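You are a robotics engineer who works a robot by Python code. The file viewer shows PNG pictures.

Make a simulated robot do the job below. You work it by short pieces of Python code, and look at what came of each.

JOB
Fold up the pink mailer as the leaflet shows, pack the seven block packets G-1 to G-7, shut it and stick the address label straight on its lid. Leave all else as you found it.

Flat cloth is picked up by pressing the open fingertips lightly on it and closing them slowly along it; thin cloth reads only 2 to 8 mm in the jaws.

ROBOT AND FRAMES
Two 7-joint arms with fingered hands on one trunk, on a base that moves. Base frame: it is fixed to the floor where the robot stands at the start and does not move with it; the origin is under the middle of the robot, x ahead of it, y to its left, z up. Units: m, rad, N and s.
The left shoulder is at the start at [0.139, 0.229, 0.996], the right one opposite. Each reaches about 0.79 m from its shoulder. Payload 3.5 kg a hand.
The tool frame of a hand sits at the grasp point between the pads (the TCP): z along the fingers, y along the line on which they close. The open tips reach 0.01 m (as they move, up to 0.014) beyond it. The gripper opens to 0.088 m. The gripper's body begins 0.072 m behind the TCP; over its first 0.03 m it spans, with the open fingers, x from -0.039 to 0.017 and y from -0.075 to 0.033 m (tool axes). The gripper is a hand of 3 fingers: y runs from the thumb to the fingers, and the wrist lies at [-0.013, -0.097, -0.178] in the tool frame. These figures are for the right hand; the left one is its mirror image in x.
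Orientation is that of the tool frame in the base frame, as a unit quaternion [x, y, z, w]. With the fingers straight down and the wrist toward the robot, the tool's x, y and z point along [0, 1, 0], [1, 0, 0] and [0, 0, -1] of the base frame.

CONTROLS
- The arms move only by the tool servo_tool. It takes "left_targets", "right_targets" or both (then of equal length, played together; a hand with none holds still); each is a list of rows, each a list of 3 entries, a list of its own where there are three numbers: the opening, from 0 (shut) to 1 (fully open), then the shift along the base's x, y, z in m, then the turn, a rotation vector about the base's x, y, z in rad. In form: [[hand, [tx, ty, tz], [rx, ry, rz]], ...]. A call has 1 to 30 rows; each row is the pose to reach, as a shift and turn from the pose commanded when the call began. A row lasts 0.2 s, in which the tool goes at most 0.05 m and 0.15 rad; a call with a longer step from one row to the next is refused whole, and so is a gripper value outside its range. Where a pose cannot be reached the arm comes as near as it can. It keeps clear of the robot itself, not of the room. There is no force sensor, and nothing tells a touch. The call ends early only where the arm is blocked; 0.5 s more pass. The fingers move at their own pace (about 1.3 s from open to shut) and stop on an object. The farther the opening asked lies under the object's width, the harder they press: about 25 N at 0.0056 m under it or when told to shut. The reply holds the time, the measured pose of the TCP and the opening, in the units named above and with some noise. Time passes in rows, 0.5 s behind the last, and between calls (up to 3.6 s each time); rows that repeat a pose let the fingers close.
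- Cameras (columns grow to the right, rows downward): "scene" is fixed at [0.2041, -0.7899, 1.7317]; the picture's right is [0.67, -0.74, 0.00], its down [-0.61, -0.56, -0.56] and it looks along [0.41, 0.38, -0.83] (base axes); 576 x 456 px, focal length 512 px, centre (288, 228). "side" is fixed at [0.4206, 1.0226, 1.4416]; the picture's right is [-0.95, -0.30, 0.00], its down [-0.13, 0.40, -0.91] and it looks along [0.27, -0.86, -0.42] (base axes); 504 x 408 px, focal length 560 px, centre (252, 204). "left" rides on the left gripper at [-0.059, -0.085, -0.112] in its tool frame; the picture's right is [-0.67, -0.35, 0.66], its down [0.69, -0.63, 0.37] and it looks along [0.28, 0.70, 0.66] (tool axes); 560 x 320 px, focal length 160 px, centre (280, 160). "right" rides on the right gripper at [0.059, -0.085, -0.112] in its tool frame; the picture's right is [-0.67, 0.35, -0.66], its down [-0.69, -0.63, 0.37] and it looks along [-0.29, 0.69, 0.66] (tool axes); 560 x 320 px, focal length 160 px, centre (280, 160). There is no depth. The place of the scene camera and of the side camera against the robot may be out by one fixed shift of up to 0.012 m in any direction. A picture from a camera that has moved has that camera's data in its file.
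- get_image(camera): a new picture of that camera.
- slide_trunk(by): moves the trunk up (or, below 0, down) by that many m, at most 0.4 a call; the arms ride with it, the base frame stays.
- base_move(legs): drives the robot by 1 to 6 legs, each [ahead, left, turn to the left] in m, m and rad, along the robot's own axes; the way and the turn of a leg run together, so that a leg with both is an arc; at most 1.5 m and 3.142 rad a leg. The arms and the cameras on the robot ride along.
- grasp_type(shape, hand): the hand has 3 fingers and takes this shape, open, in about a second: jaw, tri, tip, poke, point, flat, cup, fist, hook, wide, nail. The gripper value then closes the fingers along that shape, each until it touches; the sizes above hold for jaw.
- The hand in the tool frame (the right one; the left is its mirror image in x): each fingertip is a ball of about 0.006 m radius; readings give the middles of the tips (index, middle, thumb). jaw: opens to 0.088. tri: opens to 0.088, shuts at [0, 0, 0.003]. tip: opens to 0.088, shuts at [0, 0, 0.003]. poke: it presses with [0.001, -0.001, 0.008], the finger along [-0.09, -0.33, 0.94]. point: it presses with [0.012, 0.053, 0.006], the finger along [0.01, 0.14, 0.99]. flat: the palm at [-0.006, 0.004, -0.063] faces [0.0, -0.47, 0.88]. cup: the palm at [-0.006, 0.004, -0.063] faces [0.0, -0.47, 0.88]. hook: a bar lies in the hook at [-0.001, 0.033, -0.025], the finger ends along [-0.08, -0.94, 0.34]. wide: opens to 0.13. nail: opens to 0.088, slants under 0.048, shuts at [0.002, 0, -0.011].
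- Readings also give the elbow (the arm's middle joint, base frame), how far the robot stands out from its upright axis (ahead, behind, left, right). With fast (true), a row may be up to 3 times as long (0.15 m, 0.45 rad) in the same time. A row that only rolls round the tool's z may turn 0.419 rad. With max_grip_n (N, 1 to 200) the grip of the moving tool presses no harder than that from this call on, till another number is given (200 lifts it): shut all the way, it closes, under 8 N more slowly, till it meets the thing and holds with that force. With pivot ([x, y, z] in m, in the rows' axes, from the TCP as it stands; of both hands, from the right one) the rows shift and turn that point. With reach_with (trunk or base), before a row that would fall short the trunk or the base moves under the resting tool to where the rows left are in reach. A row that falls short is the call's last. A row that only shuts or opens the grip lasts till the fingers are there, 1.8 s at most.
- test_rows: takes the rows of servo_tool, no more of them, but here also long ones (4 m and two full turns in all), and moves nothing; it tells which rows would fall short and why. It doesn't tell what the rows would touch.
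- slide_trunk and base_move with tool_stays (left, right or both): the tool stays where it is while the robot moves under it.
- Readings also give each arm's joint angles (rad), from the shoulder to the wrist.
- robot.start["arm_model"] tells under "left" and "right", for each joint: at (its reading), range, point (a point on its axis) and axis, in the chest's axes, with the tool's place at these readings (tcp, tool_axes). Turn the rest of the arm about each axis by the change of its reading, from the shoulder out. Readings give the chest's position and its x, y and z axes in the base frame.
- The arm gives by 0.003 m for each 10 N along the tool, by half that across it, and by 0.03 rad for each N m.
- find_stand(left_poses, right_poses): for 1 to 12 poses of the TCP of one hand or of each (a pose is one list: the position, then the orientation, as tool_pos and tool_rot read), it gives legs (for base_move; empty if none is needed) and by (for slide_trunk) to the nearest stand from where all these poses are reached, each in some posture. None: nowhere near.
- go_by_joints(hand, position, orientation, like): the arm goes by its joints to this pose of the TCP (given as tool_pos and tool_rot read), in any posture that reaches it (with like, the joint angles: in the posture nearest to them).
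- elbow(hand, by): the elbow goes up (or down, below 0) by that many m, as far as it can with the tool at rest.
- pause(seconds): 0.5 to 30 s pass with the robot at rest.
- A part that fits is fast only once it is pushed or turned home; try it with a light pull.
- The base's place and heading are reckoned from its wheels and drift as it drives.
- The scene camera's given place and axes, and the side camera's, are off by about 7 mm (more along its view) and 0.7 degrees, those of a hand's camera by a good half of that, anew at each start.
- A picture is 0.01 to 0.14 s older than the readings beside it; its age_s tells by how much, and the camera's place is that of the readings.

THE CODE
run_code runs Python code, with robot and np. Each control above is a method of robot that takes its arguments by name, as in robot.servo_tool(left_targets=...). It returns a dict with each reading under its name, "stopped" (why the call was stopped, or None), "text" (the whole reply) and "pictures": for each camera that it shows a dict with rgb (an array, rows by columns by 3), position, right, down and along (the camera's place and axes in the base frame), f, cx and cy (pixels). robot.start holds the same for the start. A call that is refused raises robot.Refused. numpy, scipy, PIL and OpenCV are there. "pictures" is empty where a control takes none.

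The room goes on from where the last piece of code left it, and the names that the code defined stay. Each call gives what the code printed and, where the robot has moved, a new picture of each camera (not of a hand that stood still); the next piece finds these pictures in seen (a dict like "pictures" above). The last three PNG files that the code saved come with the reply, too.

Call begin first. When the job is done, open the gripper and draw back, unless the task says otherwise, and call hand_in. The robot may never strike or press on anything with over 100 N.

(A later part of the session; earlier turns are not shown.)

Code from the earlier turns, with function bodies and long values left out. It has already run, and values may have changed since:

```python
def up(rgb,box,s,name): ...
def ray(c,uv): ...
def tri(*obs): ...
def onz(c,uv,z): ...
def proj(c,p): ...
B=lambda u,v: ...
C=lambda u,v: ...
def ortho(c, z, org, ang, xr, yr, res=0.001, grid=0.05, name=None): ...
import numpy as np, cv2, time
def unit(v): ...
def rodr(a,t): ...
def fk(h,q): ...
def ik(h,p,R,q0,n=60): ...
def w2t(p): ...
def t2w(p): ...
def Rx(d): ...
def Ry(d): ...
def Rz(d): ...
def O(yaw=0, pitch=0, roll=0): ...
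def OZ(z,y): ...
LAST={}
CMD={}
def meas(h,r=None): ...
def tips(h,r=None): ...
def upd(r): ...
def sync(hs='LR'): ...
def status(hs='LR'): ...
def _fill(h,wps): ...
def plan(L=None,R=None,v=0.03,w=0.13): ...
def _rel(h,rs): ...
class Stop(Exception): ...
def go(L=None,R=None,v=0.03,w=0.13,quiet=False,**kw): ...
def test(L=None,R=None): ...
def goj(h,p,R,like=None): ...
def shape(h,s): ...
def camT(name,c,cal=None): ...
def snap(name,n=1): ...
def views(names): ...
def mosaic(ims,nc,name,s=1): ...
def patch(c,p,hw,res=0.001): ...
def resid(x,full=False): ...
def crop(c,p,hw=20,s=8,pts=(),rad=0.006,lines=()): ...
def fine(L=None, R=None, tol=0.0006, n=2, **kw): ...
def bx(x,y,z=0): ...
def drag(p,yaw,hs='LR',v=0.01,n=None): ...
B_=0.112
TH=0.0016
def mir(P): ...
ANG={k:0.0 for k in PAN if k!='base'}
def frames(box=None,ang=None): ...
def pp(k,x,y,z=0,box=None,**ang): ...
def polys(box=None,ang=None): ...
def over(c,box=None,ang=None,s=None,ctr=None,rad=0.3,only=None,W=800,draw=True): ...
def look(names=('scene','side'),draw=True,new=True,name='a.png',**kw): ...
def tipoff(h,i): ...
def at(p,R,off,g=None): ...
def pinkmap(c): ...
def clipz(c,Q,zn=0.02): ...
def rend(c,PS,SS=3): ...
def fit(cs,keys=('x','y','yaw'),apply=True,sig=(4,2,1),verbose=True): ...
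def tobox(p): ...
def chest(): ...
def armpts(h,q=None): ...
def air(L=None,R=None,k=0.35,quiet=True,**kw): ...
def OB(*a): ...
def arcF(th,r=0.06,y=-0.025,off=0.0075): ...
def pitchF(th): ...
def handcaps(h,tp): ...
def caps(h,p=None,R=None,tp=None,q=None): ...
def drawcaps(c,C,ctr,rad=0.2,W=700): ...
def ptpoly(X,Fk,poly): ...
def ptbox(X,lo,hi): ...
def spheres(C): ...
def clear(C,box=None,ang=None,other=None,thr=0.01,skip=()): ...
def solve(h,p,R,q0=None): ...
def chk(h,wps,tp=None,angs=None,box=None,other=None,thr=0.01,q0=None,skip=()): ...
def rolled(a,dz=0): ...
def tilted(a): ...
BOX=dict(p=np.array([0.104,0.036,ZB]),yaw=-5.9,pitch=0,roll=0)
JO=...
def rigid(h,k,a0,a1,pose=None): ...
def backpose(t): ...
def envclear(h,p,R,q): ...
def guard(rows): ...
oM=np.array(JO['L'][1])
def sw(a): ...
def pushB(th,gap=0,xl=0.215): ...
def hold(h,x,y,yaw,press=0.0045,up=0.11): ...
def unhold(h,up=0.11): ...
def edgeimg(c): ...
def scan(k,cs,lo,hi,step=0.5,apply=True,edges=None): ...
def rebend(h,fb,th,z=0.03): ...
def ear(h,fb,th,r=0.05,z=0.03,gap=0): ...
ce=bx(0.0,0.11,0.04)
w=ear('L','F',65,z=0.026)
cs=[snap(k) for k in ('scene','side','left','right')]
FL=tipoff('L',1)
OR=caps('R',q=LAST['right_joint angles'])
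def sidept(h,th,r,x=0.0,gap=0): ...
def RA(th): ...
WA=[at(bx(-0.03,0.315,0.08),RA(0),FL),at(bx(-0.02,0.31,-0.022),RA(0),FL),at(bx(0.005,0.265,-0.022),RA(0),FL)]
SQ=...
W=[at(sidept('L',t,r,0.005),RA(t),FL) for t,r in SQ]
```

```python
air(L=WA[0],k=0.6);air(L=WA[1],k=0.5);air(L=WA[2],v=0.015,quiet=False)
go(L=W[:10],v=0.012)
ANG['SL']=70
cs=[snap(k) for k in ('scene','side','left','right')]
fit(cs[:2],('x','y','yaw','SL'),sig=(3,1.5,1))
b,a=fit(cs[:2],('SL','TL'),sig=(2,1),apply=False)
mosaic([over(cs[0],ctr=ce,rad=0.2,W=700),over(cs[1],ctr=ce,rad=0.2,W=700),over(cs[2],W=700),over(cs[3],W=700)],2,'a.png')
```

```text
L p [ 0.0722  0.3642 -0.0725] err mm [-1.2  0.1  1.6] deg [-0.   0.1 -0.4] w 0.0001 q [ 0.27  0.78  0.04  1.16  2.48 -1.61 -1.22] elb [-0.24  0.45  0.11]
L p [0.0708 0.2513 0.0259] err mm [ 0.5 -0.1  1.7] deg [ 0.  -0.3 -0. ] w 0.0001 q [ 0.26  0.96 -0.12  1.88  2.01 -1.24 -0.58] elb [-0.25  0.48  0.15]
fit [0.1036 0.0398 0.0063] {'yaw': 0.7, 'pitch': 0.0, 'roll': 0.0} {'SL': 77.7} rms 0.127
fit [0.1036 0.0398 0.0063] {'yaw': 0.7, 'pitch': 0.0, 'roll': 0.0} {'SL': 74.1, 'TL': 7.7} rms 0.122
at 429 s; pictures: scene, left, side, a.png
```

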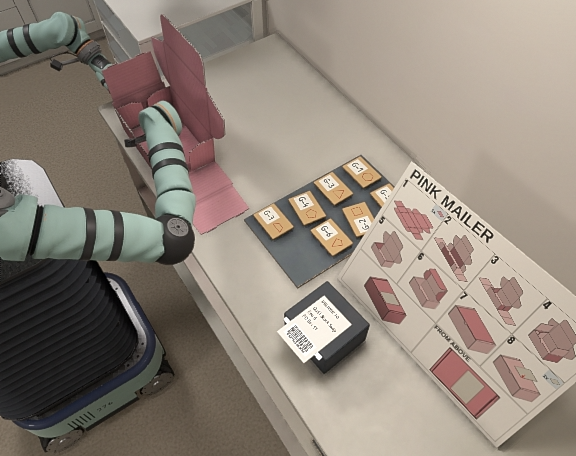

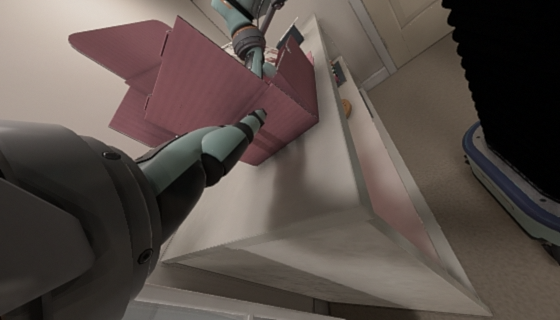

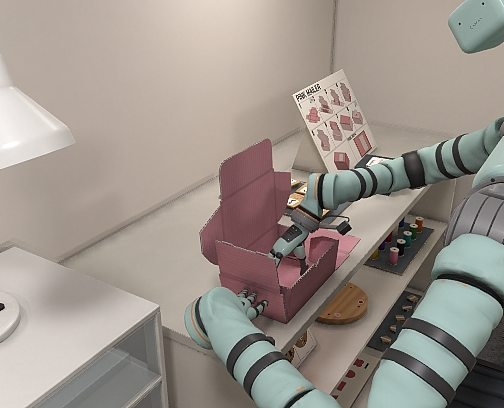

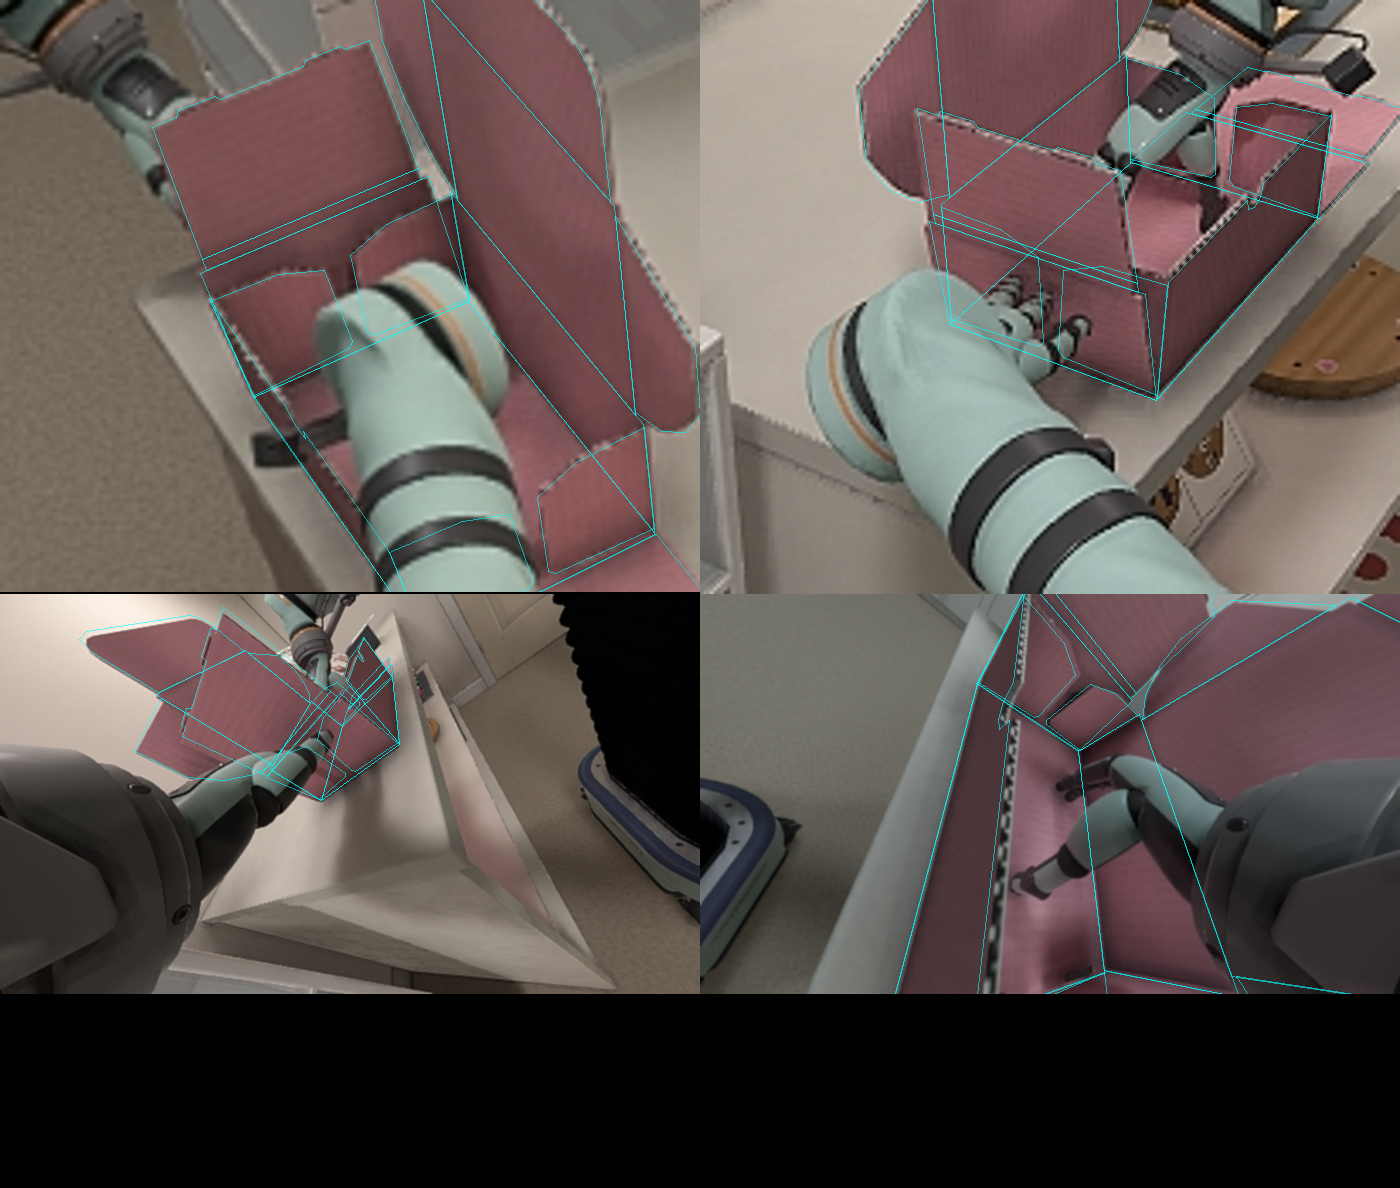

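```python
ANG['SL']=74;ANG['TL']=7
go(L=[at(sidept('L',t,0.065,0.005),RA(t),FL) for t in (76,81,85,87)],v=0.012)
ANG['SL']=90
cs=[snap(k) for k in ('scene','side')]
fit(cs[:2],('x','y','yaw','SL','TL'),sig=(3,1.5,1),apply=False)
ims=[over(cs[0],ctr=ce,rad=0.2,W=600,draw=False),over(cs[1],ctr=ce,rad=0.2,W=600,draw=False)]
go(L=[at(sidept('L',t,0.065,0.005),RA(t),FL) for t in (80,70,60,50,42)],v=0.012)
go(L=(CMD['L'][0]+[-0.03,0.09,0.0],),quiet=True)
ANG['SL']=52
cs=[snap(k) for k in ('scene','side','left','right')]
fit(cs[:2],('x','y','yaw','SL','TL'),sig=(4,2,1))
scan('eFL',cs,75,105);scan('eBL',cs,75,105)
mosaic(ims+[over(cs[0],ctr=ce,rad=0.2,W=600),over(cs[1],ctr=ce,rad=0.2,W=600)],2,'a.png')
```

```text
L p [0.0675 0.2367 0.0391] err mm [ 0.5 -0.4  1.1] deg [-0.4 -0.1  0. ] w 0.0001 q [ 0.33  1.02 -0.19  1.96  1.93 -1.25 -0.4 ] elb [-0.23  0.48  0.17]
fit [0.1036 0.0398 0.0063] {'yaw': 0.6, 'pitch': 0.0, 'roll': 0.0} {'SL': 87.9, 'TL': 8.9} rms 0.121
L p [ 0.0707  0.2685 -0.007 ] err mm [ 0.1 -1.   1.5] deg [ 0. -0. -0.] w 0.0001 q [ 0.18  0.84 -0.04  1.71  2.18 -1.28 -0.88] elb [-0.27  0.46  0.12]
fit [0.1036 0.0391 0.0063] {'yaw': 0.6, 'pitch': 0.0, 'roll': 0.0} {'SL': 59.6, 'TL': 7.2} rms 0.126
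eFL [('scene', 89.5, 0.006), ('side', 105.0, 0.004), ('left', 75.0, 0.008), ('right', 94.5, 0.008)] -> 93.0
eBL [('scene', 90.5, 0.006), ('side', 79.0, 0.009), ('left', 76.0, 0.004), ('right', 92.5, 0.018)] -> 92.5
at 440 s; pictures: scene, left, side, a.png
```

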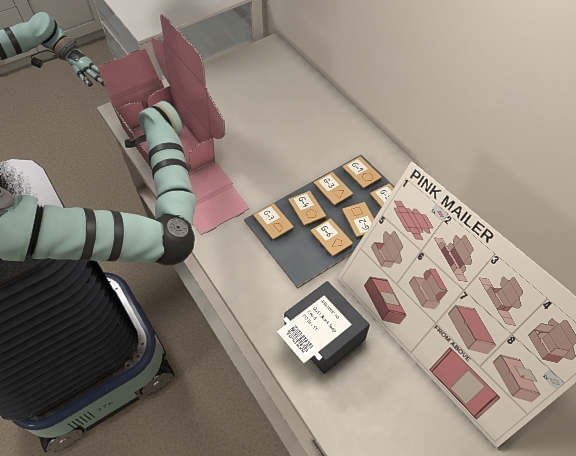

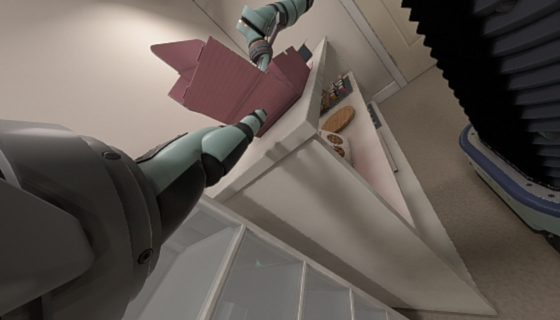

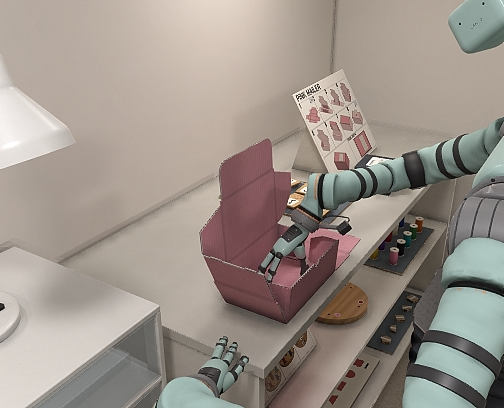

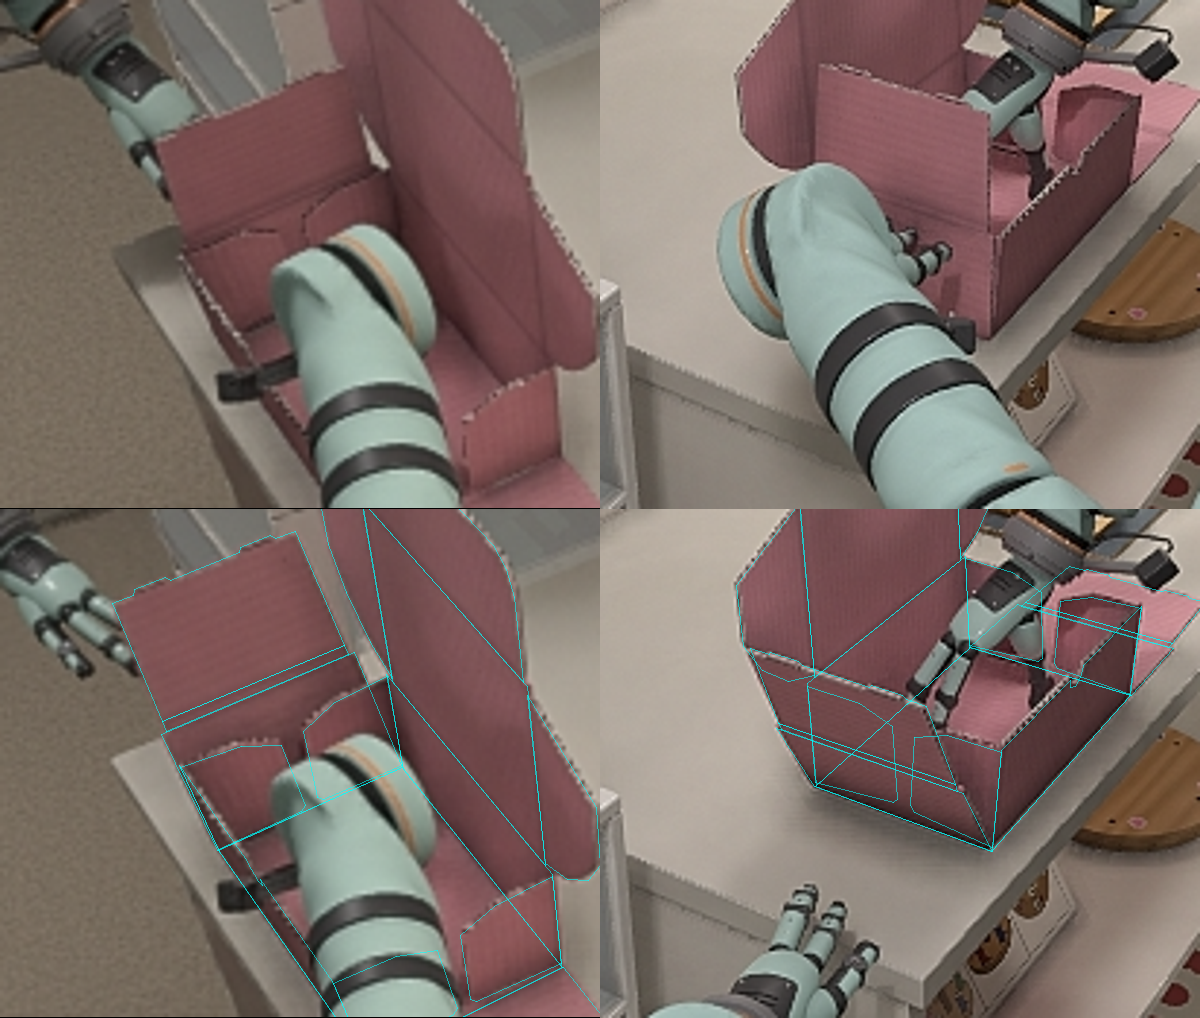

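```python
air(L=[(CMD['L'][0]+[-0.03,0.03,0.1],),at(bx(-0.06,0.24,0.2),OB(-50,0),FL)])
go(R=(bx(0,-0.012,0.0135),),v=0.004,quiet=True)
R_=OB(72,1.5);go(R=(bx(-0.035,0.0,0.0135),R_),v=0.01,quiet=True);print(tobox(tips('R')))
print(clear(caps('R'),thr=0.015))
go(R=(CMD['R'][0]+[-0.012-0.03,0,0],),v=0.005)
BOX['p']=BOX['p']+[-0.03,0,0]
fit([snap(k) for k in ('scene','side')],('x','y','yaw'),sig=(6,3,1));print(tobox(tips('R')))
```

```text
[[-0.0239  0.0488  0.0138]
 [-0.0107  0.0455  0.0132]
 [-0.0499 -0.0456  0.0124]]
base/tip2 6, F/thb 9, table/tip2 7
R p [0.028  0.0387 0.0185] err mm [ 1.4 -0.  -1.3] deg [ 0.2  0.1 -0.2] w 0.0807 q [ 1.04  0.59 -1.07  1.98  1.24 -1.24  0.55] elb [-0.06 -0.34  0.17]
fit [0.0755 0.0373 0.0063] {'yaw': -1.7, 'pitch': 0.0, 'roll': 0.0} {} rms 0.136
[[-0.0389  0.0481  0.011 ]
 [-0.0256  0.0454  0.0103]
 [-0.061  -0.0473  0.0096]]
at 450 s; pictures: scene, right, left, side
```

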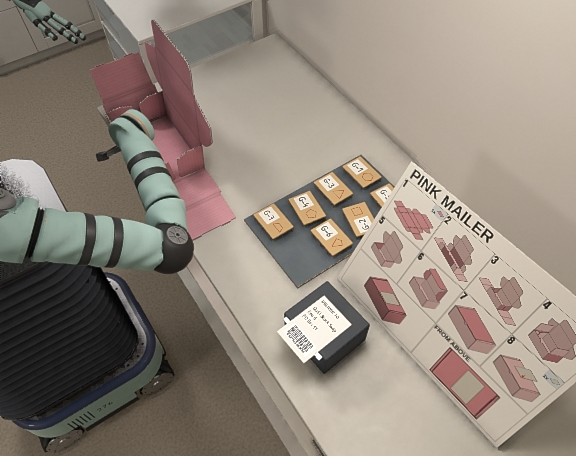

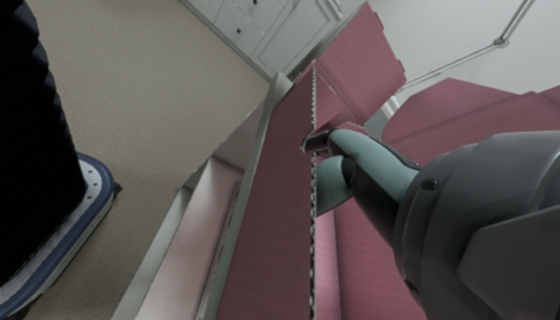

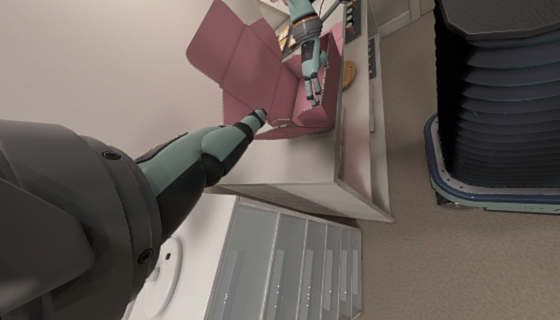

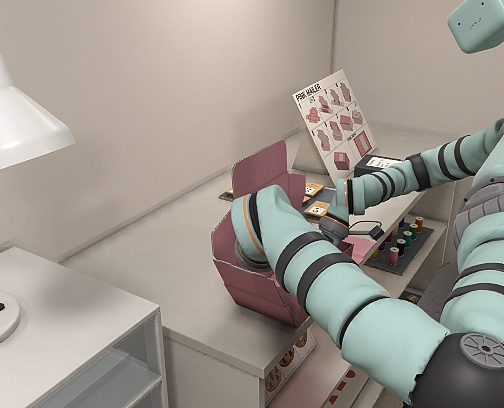

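```python
go(R=(CMD['R'][0]+[-0.019,0,0],),v=0.005,quiet=True)
go(R=(CMD['R'][0]+[0.025,0,0.003],),v=0.008,quiet=True)
air(R=(CMD['R'][0]+[0,-0.02,0.13],))
air(R=([0.05,-0.2,0.17],O(60,0)))
BOX['p']=BOX['p']+[-0.018,0,0];BOX['yaw']-=1.5
shape('R','flat');shape('L','jaw');upd(robot.pause(seconds=0.5));FR=tipoff('R',1);print(FR)
cs=[snap(k) for k in ('scene','side')]
fit(cs,('x','y','yaw','F','B'),sig=(5,2,1))
for yw in (20,35,50):
    RH=OB(-yw,1.5);pH=bx(0.005,-0.012,0.008);qL,e=solve('L',pH,RH);OL=caps('L',pH,RH,JO['L'],qL);print(yw,qL,e,clear(OL,thr=0.025))
def RA(th): return OB(np.interp(th,[0,30,60,90],[35,45,62,70]),np.interp(th,[0,30,50,90],[29,26,18,8]))
WA=[at(bx(-0.10,-0.19,0.08),RA(0),FR),at(bx(-0.10,-0.19,-0.022),RA(0),FR),at(bx(-0.055,-0.18,-0.02),RA(0),FR)]
SQ=[(0,-0.055),(8,-0.055),(16,-0.055),(24,-0.055),(32,-0.05),(40,-0.035),(48,-0.02),(56,-0.005),(64,0),(72,0),(79,0),(84,0),(87,0)]
W=[at(sidept('R',t,0.068,x),RA(t),FR) for t,x in SQ]
chk('R',WA+W[::2],angs=[{}]*3+[{'SR':t} for t,r in SQ[::2]],other=OL,thr=0.02);test(R=WA+W);
```

```text
R flat [[0.0097, 0.0777, -0.0168], [-0.0101, 0.0884, -0.015], [0.0401, 0.0439, -0.0381]] None
L jaw [[-0.0053, 0.0501, 0.002], [0.0079, 0.0528, 0.0038], [-0.0081, -0.0438, 0.0031]] None
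[-0.009   0.0863 -0.0142]
fit [0.0583 0.0364 0.0063] {'yaw': -3.5, 'pitch': 0.0, 'roll': 0.0} {'F': 86.2, 'B': 86.9} rms 0.116
20 [-1.1319  2.5456  1.0361  2.2147  0.6938 -0.4425  1.7865] 0.1318627056616971 base/tip2 -1, F/tip2 21, B/tip1 9, table/tip2 1
35 [-1.1319  2.5456  0.9885  2.17    0.5067 -0.2534  1.6386] 0.12521653980821576 base/tip2 -1, B/tip1 12, table/tip2 1
50 [-1.1319  2.5456  1.0162  2.3053  0.4943 -0.4917  1.5735] 0.12006497889017949 base/tip2 -1, B/tip1 19, table/tip2 1
0 IKerr 31 [-0.7  0.1  0.   2.5  1.5 -0.9 -0.9] 
1  [-0.7  0.  -0.   2.3  1.4 -0.8 -1.1] 
2  [-0.5 -0.  -0.   2.2  1.2 -0.9 -0.9] SR/tip0 8, TR/tip1 10, IR/tip1 12, table/tip1 8
3  [-0.6 -0.  -0.   2.3  1.2 -0.9 -0.9] SR/tip1 -3, TR/tip1 -0, IR/tip1 4, table/tip1 8
4  [-0.5  0.1  0.   2.4  1.3 -1.1 -0.7] SR/tip0 -3, TR/tip1 1, IR/tip1 4, table/tip1 13
5  [-0.4  0.2  0.   2.4  1.3 -1.2 -0.5] SR/tip0 -7, TR/tip1 4, IR/tip1 6
6  [-0.1  0.4  0.   2.4  1.4 -1.4 -0.2] SR/tip0 -7, TR/tip0 -4, IR/tip0 -3
7  [ 0.1  0.5 -0.   2.3  1.5 -1.6 -0.1] SR/tip0 -4, TR/tip0 -0, IR/tip0 3
8  [ 0.2  0.6 -0.1  2.3  1.6 -1.7  0. ] eFR/tip0 12, eBR/tip1 15, SR/tip0 -2, TR/tip0 3, IR/tip0 7
9  [ 0.3  0.6 -0.1  2.3  1.6 -1.7  0.1] eFR/tip0 4, eBR/tip1 7, SR/tip0 -1, TR/tip0 4, IR/tip0 8
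right hand would fall short: row 1, 2, 3, 4, 5, 6, 7 (row 1: joint 4 at its end (1 is at the shoulder); short by 0.151 m and 0.489 rad; another posture of the arm reaches the last pose; with reach_with the robot looks for a place from which the rows are in reach)
right fingertips at the last pose, as now bent (base frame): [[0.567, -0.06, 0.855], [0.586, -0.066, 0.849], [0.526, -0.073, 0.868]]
at 460 s; pictures: scene, right, left, side
```

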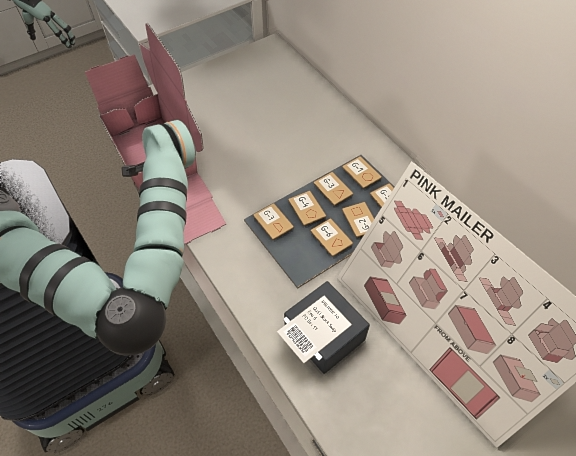

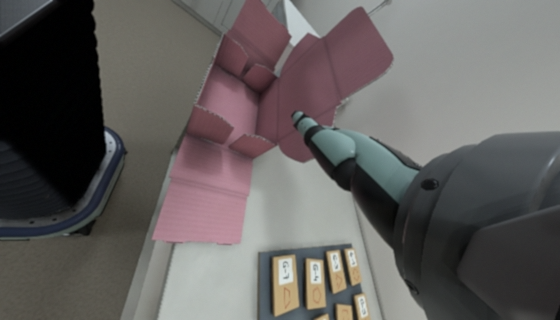

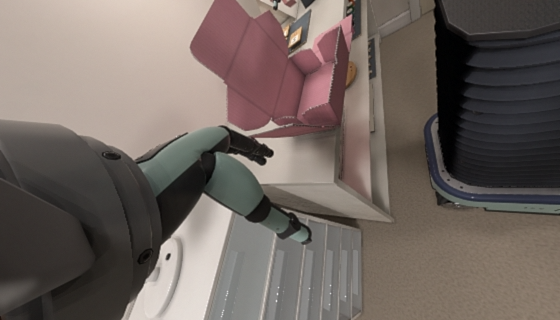

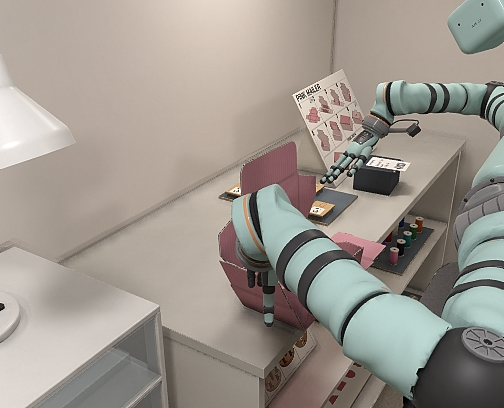

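```python
status()
r=upd(robot.base_move(legs=[[-0.08,0,0]]));print(r['stopped'],r['robot x, y, heading']);sync()
air(L=([0.0,0.27,0.19],O(-45,0)),R=([0.0,-0.2,0.17],O(60,0)),k=0.6,quiet=False)
print(armpts('L'))
```

```text
L p [-0.0245  0.34    0.1894] err mm [-1.  -0.3 -0.2] deg [-0.1 -0.  -0.1] w 0.082 q [-0.52  1.52  0.83  2.25  2.26 -1.25 -0.06] elb [-0.34  0.54  0.34]
R p [ 0.0516 -0.1998  0.1713] err mm [ 1.  -0.1  1.2] deg [ 0.1 -0.1  0.1] w 0.0 q [ 0.93  1.44 -0.59  2.24  1.96 -1.2   0.29] elb [-0.16 -0.52  0.32]
None [0.1182, 0.1366, -0.253]
L p [0.0009 0.2689 0.1892] err mm [ 0.9 -1.1 -0.8] deg [-0.4 -0.1  0. ] w 0.082 q [-0.48  2.18  0.56  2.05  2.34 -0.61 -0.16] elb [-0.29  0.48  0.47]
R p [-0.0012 -0.2     0.1711] err mm [-1.2  0.   1.1] deg [0.  0.1 0.1] w 0.0 q [ 0.98  1.37 -0.62  2.14  1.98 -1.25  0.26] elb [-0.22 -0.51  0.31]
[[-0.3884  0.1694  0.3226]
 [-0.3971  0.236   0.3263]
 [-0.3754  0.3112  0.3717]
 [-0.2968  0.4816  0.4719]
 [-0.2091  0.4523  0.4461]
 [-0.0631  0.3494  0.3693]
 [-0.0396  0.3256  0.3257]]
at 463 s; pictures: scene, right, left, side
```

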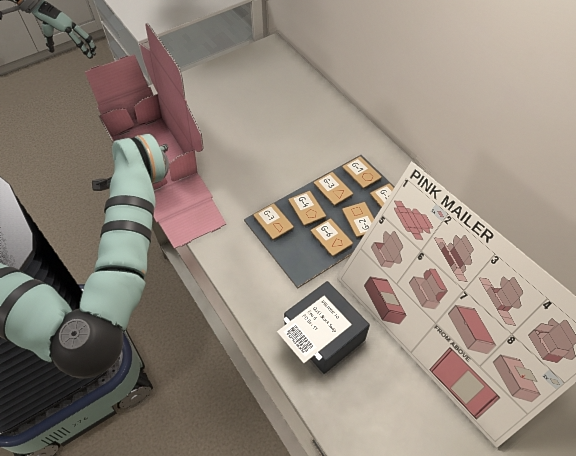

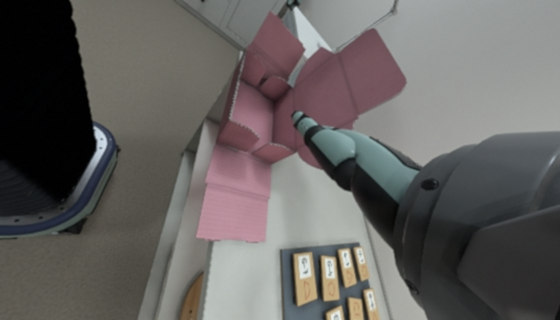

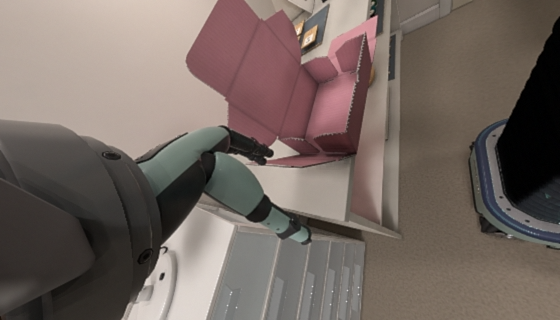

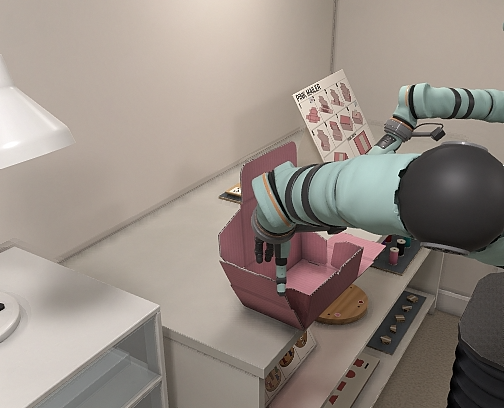

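```python
r=upd(robot.elbow(hand='left',by=-0.17));print(r['stopped']);status('L')
cs=[snap(k) for k in ('scene','side','left','right')]
fit(cs[:2],('x','y','yaw'),sig=(2,1))
fit(cs[2:3],('x','y','yaw'),sig=(2,1),apply=False);fit(cs[3:],('x','y','yaw'),sig=(2,1),apply=False)
RH=OB(-35,1.5);pH=bx(0.005,-0.012,0.008)
qL=chk('L',[(bx(-0.03,0.1,0.19),RH),(bx(0.005,-0.012,0.14),RH),(pH,RH)],JO['L'],thr=0.02);OL=caps('L',pH,RH,JO['L'],qL)
def RA(th): return OB(np.interp(th,[0,30,60,90],[45,50,65,72]),np.interp(th,[0,30,50,90],[29,26,18,8]))
WA=[at(bx(-0.10,-0.19,0.08),RA(0),FR),at(bx(-0.10,-0.19,-0.022),RA(0),FR),at(bx(-0.055,-0.18,-0.02),RA(0),FR)]
W=[at(sidept('R',t,0.064,x),RA(t),FR) for t,x in SQ]
chk('R',WA+W[::2],angs=[{}]*3+[{'SR':t} for t,r in SQ[::2]],other=OL,thr=0.02);test(R=WA+W);
```

```text
None
L p [0.0013 0.2691 0.1886] err mm [ 0.8 -0.2 -0.9] deg [-0.1 -0.1  0. ] w 0.082 q [-1.06  2.09  1.19  2.02  2.16 -0.76  0.  ] elb [-0.3   0.5   0.44]
fit [0.0584 0.0356 0.0063] {'yaw': -3.6, 'pitch': 0.0, 'roll': 0.0} {} rms 0.11
fit [0.0576 0.0383 0.0063] {'yaw': -3.4, 'pitch': 0.0, 'roll': 0.0} {} rms 0.254
fit [0.0622 0.0385 0.0063] {'yaw': -4.0, 'pitch': 0.0, 'roll': 0.0} {} rms 0.204
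0  [-0.9  2.5  1.2  2.   1.8 -0.7  0.7] 
1 IKerr 88 [-1.1  2.5  1.7  2.   1.4 -0.8  1. ] lid/tip1 19
2 IKerr 152 [-1.1  2.5  1.   2.   0.5 -0.1  1.5] base/tip2 -1, B/tip1 12, table/tip2 1
0  [-0.2  1.  -0.3  2.4  0.7 -0.5  0.3] 
1  [-0.2  0.9 -0.5  2.1  0.6 -0.2  0.1] 
2  [ 0.   0.9 -0.5  2.1  0.6 -0.2  0.1] SR/tip0 9, TR/tip1 10, IR/tip1 10, table/tip1 7
3  [-0.   0.9 -0.5  2.1  0.6 -0.3  0.1] SR/tip1 -3, TR/tip1 -1, IR/tip1 2, table/tip1 7
4  [ 0.   1.  -0.5  2.1  0.7 -0.3  0.2] SR/tip0 -2, TR/tip1 2, IR/tip1 4, table/tip1 12
5  [ 0.1  1.1 -0.6  2.2  0.8 -0.4  0.2] SR/tip0 -5, TR/tip1 5, IR/tip1 8
6  [ 0.6  1.3 -0.9  2.1  1.2 -0.3  0. ] SR/tip0 -5, TR/tip0 -2, IR/tip0 -1
7  [ 0.9  1.3 -1.1  2.   1.7 -0.4 -0.3] SR/tip0 -3, TR/tip0 3, IR/tip0 6
8  [ 1.   1.3 -1.2  2.   1.8 -0.5 -0.3] eFR/tip0 13, eBR/tip1 14, SR/tip0 -1, TR/tip0 6, IR/tip0 10
9  [ 1.1  1.3 -1.2  2.   1.8 -0.6 -0.3] eFR/tip0 5, eBR/tip1 6, SR/tip1 -0, TR/tip0 8, IR/tip0 12
every row is in reach
right fingertips at the last pose, as now bent (base frame): [[0.568, -0.063, 0.85], [0.586, -0.068, 0.845], [0.526, -0.077, 0.864]]
at 464 s; pictures: scene, side
```

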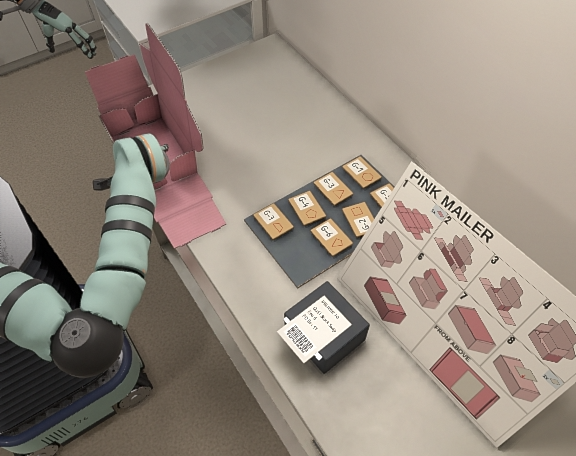

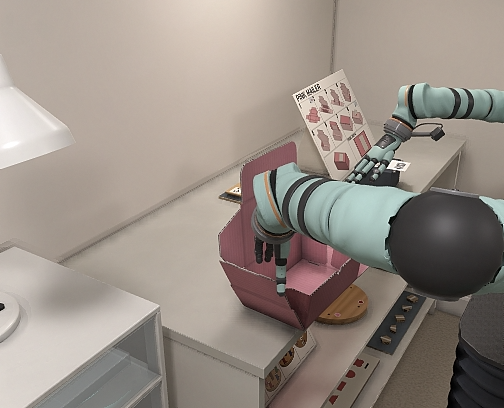

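```python
pS,RS=np.array([-0.04,0.33,0.24]),O(-40,0)
air(L=(pS,RS))
qt,e=solve('L',pS,RS,[1.0,1.6,-0.7,2.0,1.8,-1.1,0.6]);q0=np.array(LAST['left_joint angles']);print(q0,qt,e)
c_,CR_=chest()
for s in np.linspace(0,1,6):
    q=q0+s*(qt-q0);p,R_,_,_=fk('left',q);p=c_+CR_@p;R_=CR_@R_
    print(p.round(3),clear(caps('L',p,R_,None,q),thr=0.08))
```

```text
[-0.798  1.808  1.133  2.08   2.281 -1.093  0.087] [ 0.8364  2.1029 -0.6291  2.1538  2.4495 -0.8668 -0.1262] 0.00023689494727208868
[-0.046  0.332  0.242] 
[-0.043  0.308  0.23 ] IL/tip0 78
[-0.041  0.297  0.224] IL/tip0 66
[-0.039  0.298  0.224] IL/tip0 66
[-0.039  0.311  0.23 ] IL/tip0 78
[-0.04  0.33  0.24]
at 466 s; pictures: scene, left, side
```

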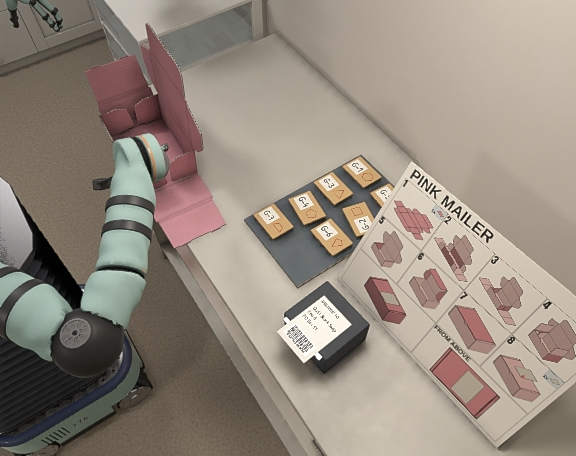

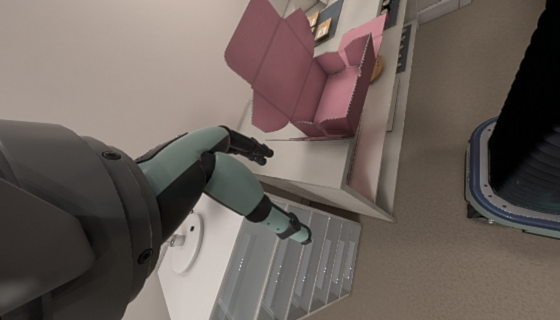

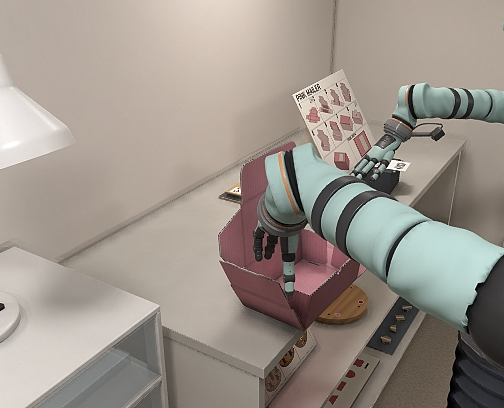

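```python
goj('L',pS,RS,qt);sync('L')
air(L=(bx(-0.04,0.09,0.20),OB(-35,1.5)),quiet=False)
hold('L',0.005,-0.012,35,up=0.14)
air(R=WA[0],k=0.6);air(R=WA[1],k=0.5);air(R=WA[2],v=0.012,quiet=False)
go(R=W[:10],v=0.012)
ANG['SR']=72
cs=[snap(k) for k in ('scene','side','left','right')]
fit(cs[:2],('x','y','yaw','SR','TR'),sig=(3,1.5,1))
ce=bx(0,-0.11,0.06)
mosaic([over(cs[0],ctr=ce,rad=0.2,W=700),over(cs[1],ctr=ce,rad=0.2,W=700)],2,'a.png')
```

```text
L p [-0.04    0.3295  0.2414] err mm [-0.  -0.5  1.4] deg [ 0.1 -0.1 -0.2] w 0.082 q [ 0.84  2.13 -0.65  2.17  2.48 -0.84 -0.16] elb [-0.38  0.5   0.47]
L p [0.0238 0.126  0.2045] err mm [-0.4 -2.  -1.8] deg [0.  0.5 0.2] w 0.082 q [ 1.25  1.19 -0.76  2.19  1.7  -1.47  1.03] elb [-0.17  0.46  0.32]
L p [0.0624 0.0248 0.0144] err mm [-0.3  1.5  3.1] deg [-0.2 -0.4  0.1] w 0.082 q [ 1.06  0.7  -1.03  1.82  1.04 -1.24  0.99] elb [-0.13  0.36  0.19]
[0.0077 0.006  0.0053]
R p [-0.064  -0.179  -0.0667] err mm [1.2 0.1 1.3] deg [ 0.1 -0.  -0.1] w 0.0 q [ 0.01  0.92 -0.56  2.08  0.5  -0.24  0.25] elb [-0.4  -0.48  0.13]
R p [ 0.0074 -0.1722  0.0311] err mm [ 1.2  0.1 -1.2] deg [ 0.1 -0.2  0.2] w 0.0806 q [ 1.09  1.34 -1.31  2.02  1.73 -0.39 -0.3 ] elb [-0.21 -0.5   0.3 ]
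fit [0.0601 0.0347 0.0063] {'yaw': -2.6, 'pitch': 0.0, 'roll': 0.0} {'SR': 74.9, 'TR': 5.6} rms 0.123
at 485 s; pictures: scene, right, left, side, a.png
```

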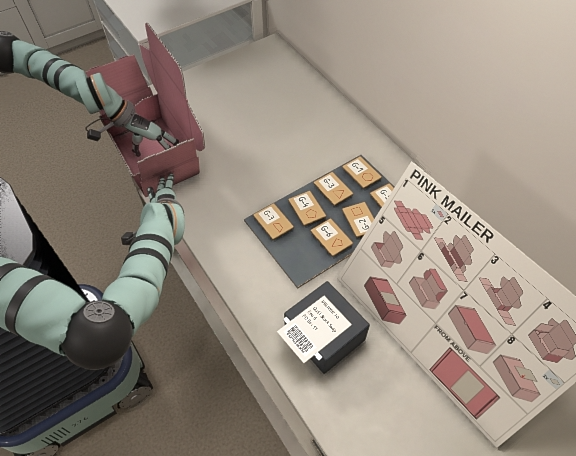

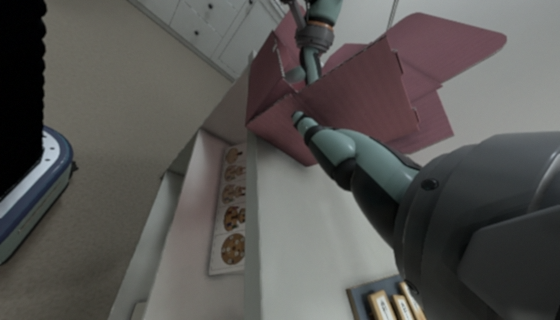

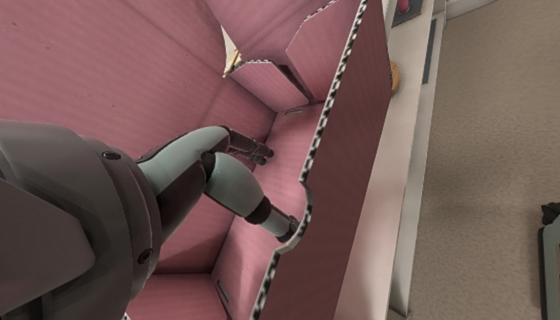

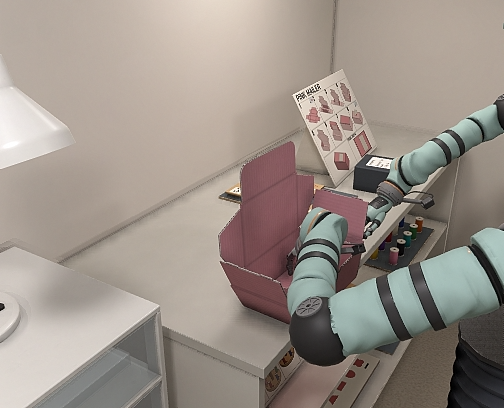

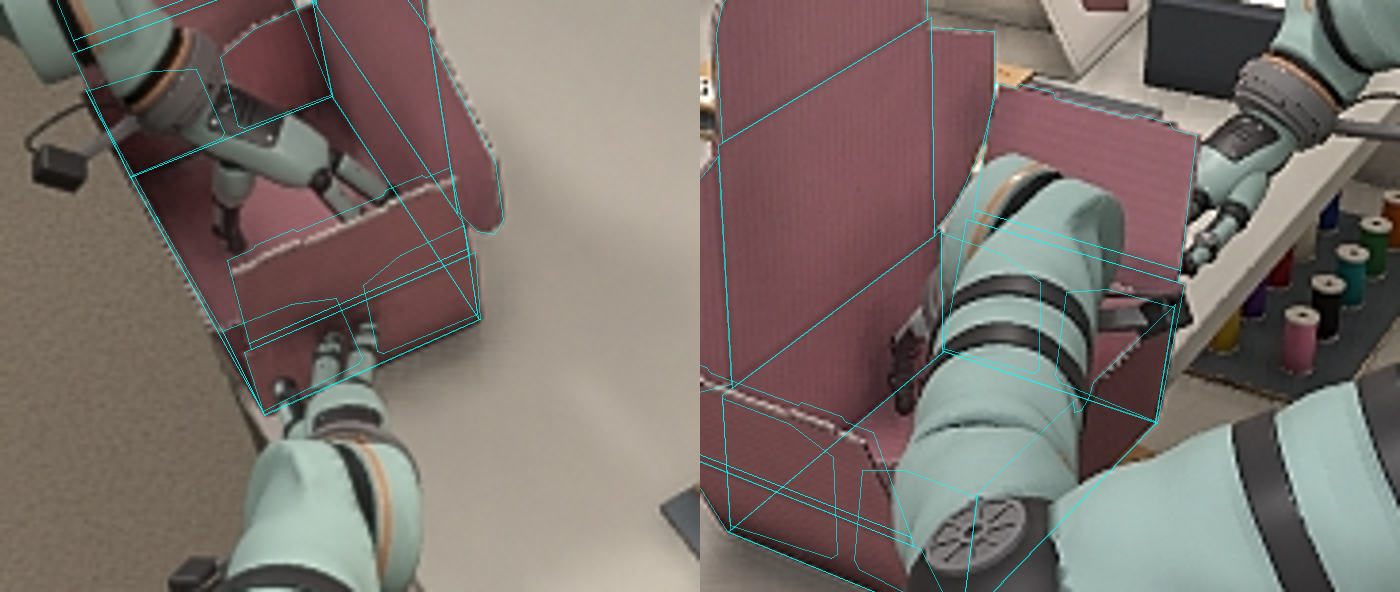

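```python
go(R=[at(sidept('R',t,0.064,0),RA(t),FR) for t in (79,84,87,89)],v=0.012)
ANG['SR']=90;fit([snap(k) for k in ('scene','side')],('SR','TR'),sig=(3,1.5,1),apply=False)
go(R=[at(sidept('R',t,0.064,0),RA(t),FR) for t in (80,70,60,50,44)],v=0.012,quiet=True)
air(R=[(CMD['R'][0]+[-0.01,-0.07,0.015],),at(bx(0,-0.27,0.14),OB(75,5),FR)])
shape('R','jaw')
ANG['SR']=58;fit([snap(k) for k in ('scene','side')],('x','y','yaw','SR','TR'),sig=(4,2,1))
# push the box back with the left fingertips at the foot of the back wall
go(L=(bx(0.005,-0.012,0.0135),),v=0.004,quiet=True)
R_=OB(-35,14);w=at(bx(0.052,-0.02,0.016),R_,oM)
print(clear(caps('L',w[0],w[1]),thr=0.02))
w2=at(bx(0.0635,-0.02,0.016),R_,oM);print(clear(caps('L',w2[0],w2[1]),thr=0.02))
```

```text
R p [ 0.0167 -0.1613  0.0429] err mm [ 0.3 -0.7 -0.8] deg [ 0.4 -0.3 -0.1] w 0.0003 q [ 1.18  1.29 -1.31  1.97  1.85 -0.56 -0.32] elb [-0.19 -0.49  0.3 ]
fit [0.0601 0.0347 0.0063] {'yaw': -2.6, 'pitch': 0.0, 'roll': 0.0} {'SR': 91.2, 'TR': 1.3} rms 0.123
R jaw [[0.0046, 0.0502, 0.002], [-0.0094, 0.054, 0.0023], [0.0104, -0.042, 0.0042]] None
fit [0.0602 0.0347 0.0063] {'yaw': -2.5, 'pitch': 0.0, 'roll': 0.0} {'SR': 62.8, 'TR': -8.9} rms 0.125
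base/tip2 -6, F/flange 4, B/tip1 12, table/tip2 -12
base/tip2 -6, F/flange 11, B/tip1 1, table/tip2 -12
at 497 s; pictures: scene, right, left, side
```

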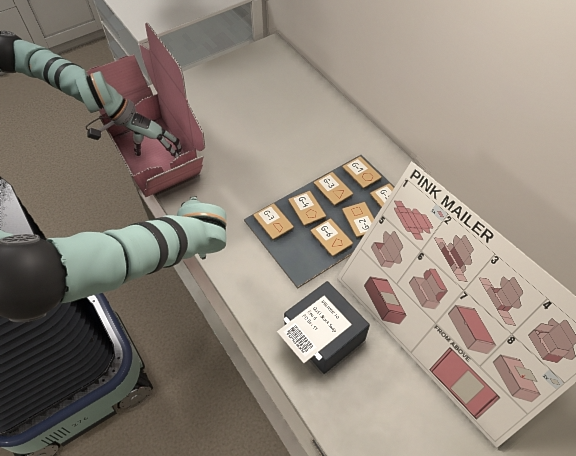

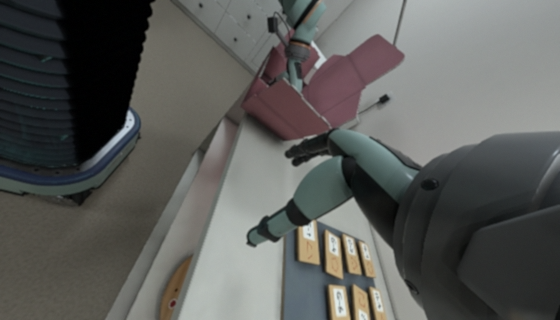

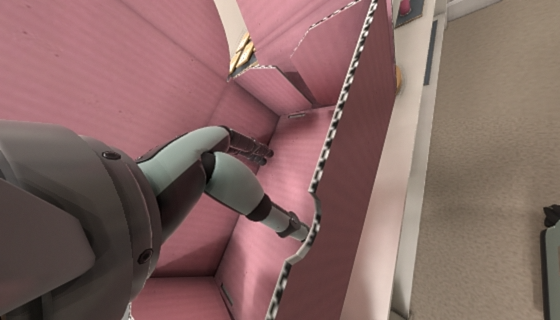

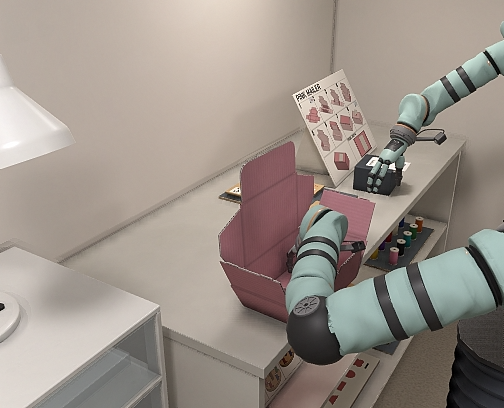

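```python
R_=OB(-35,3)
go(L=at(bx(0.052,-0.018,0.016),R_,oM),v=0.008,quiet=True);print(clear(caps('L'),thr=0.02))
go(L=(CMD['L'][0]+[0.0115+0.035,0,0],),v=0.005,quiet=True)
go(L=(CMD['L'][0]+[-0.013,0,0],),v=0.005,quiet=True)
BOX['p']=BOX['p']+[0.035,0,0]
cs=[snap(k) for k in ('scene','side','left','right')]
fit(cs[:2],('x','y','yaw','B'),sig=(5,2,1));fit(cs,('F','SR','TR','SL','TL'),sig=(2,1))
scan('eFR',cs,75,105);scan('eBR',cs,75,105)
ce=bx(0,-0.11,0.06)
mosaic([over(cs[0],ctr=ce,rad=0.17,W=700),over(cs[2],W=900)],2,'a.png',0.9)
```

```text
base/tip2 5, B/tip1 13, table/tip2 7
fit [0.098  0.0296 0.0063] {'yaw': 3.0, 'pitch': 0.0, 'roll': 0.0} {'B': 86.5} rms 0.171
fit [0.098  0.0296 0.0063] {'yaw': 3.0, 'pitch': 0.0, 'roll': 0.0} {'F': 86.2, 'SR': 59.1, 'TR': -5.6, 'SL': 60.5, 'TL': -3.3} rms 0.178
eFR [('scene', 88.0, 0.001), ('side', 75.0, 0.001), ('left', 96.5, 0.012), ('right', 104.5, 0.025)] -> 98.0
eBR [('scene', 87.0, 0.015), ('side', 104.5, 0.0), ('left', 92.0, 0.031), ('right', 103.5, 0.011)] -> 91.5
at 505 s; pictures: scene, left, side, a.png
```

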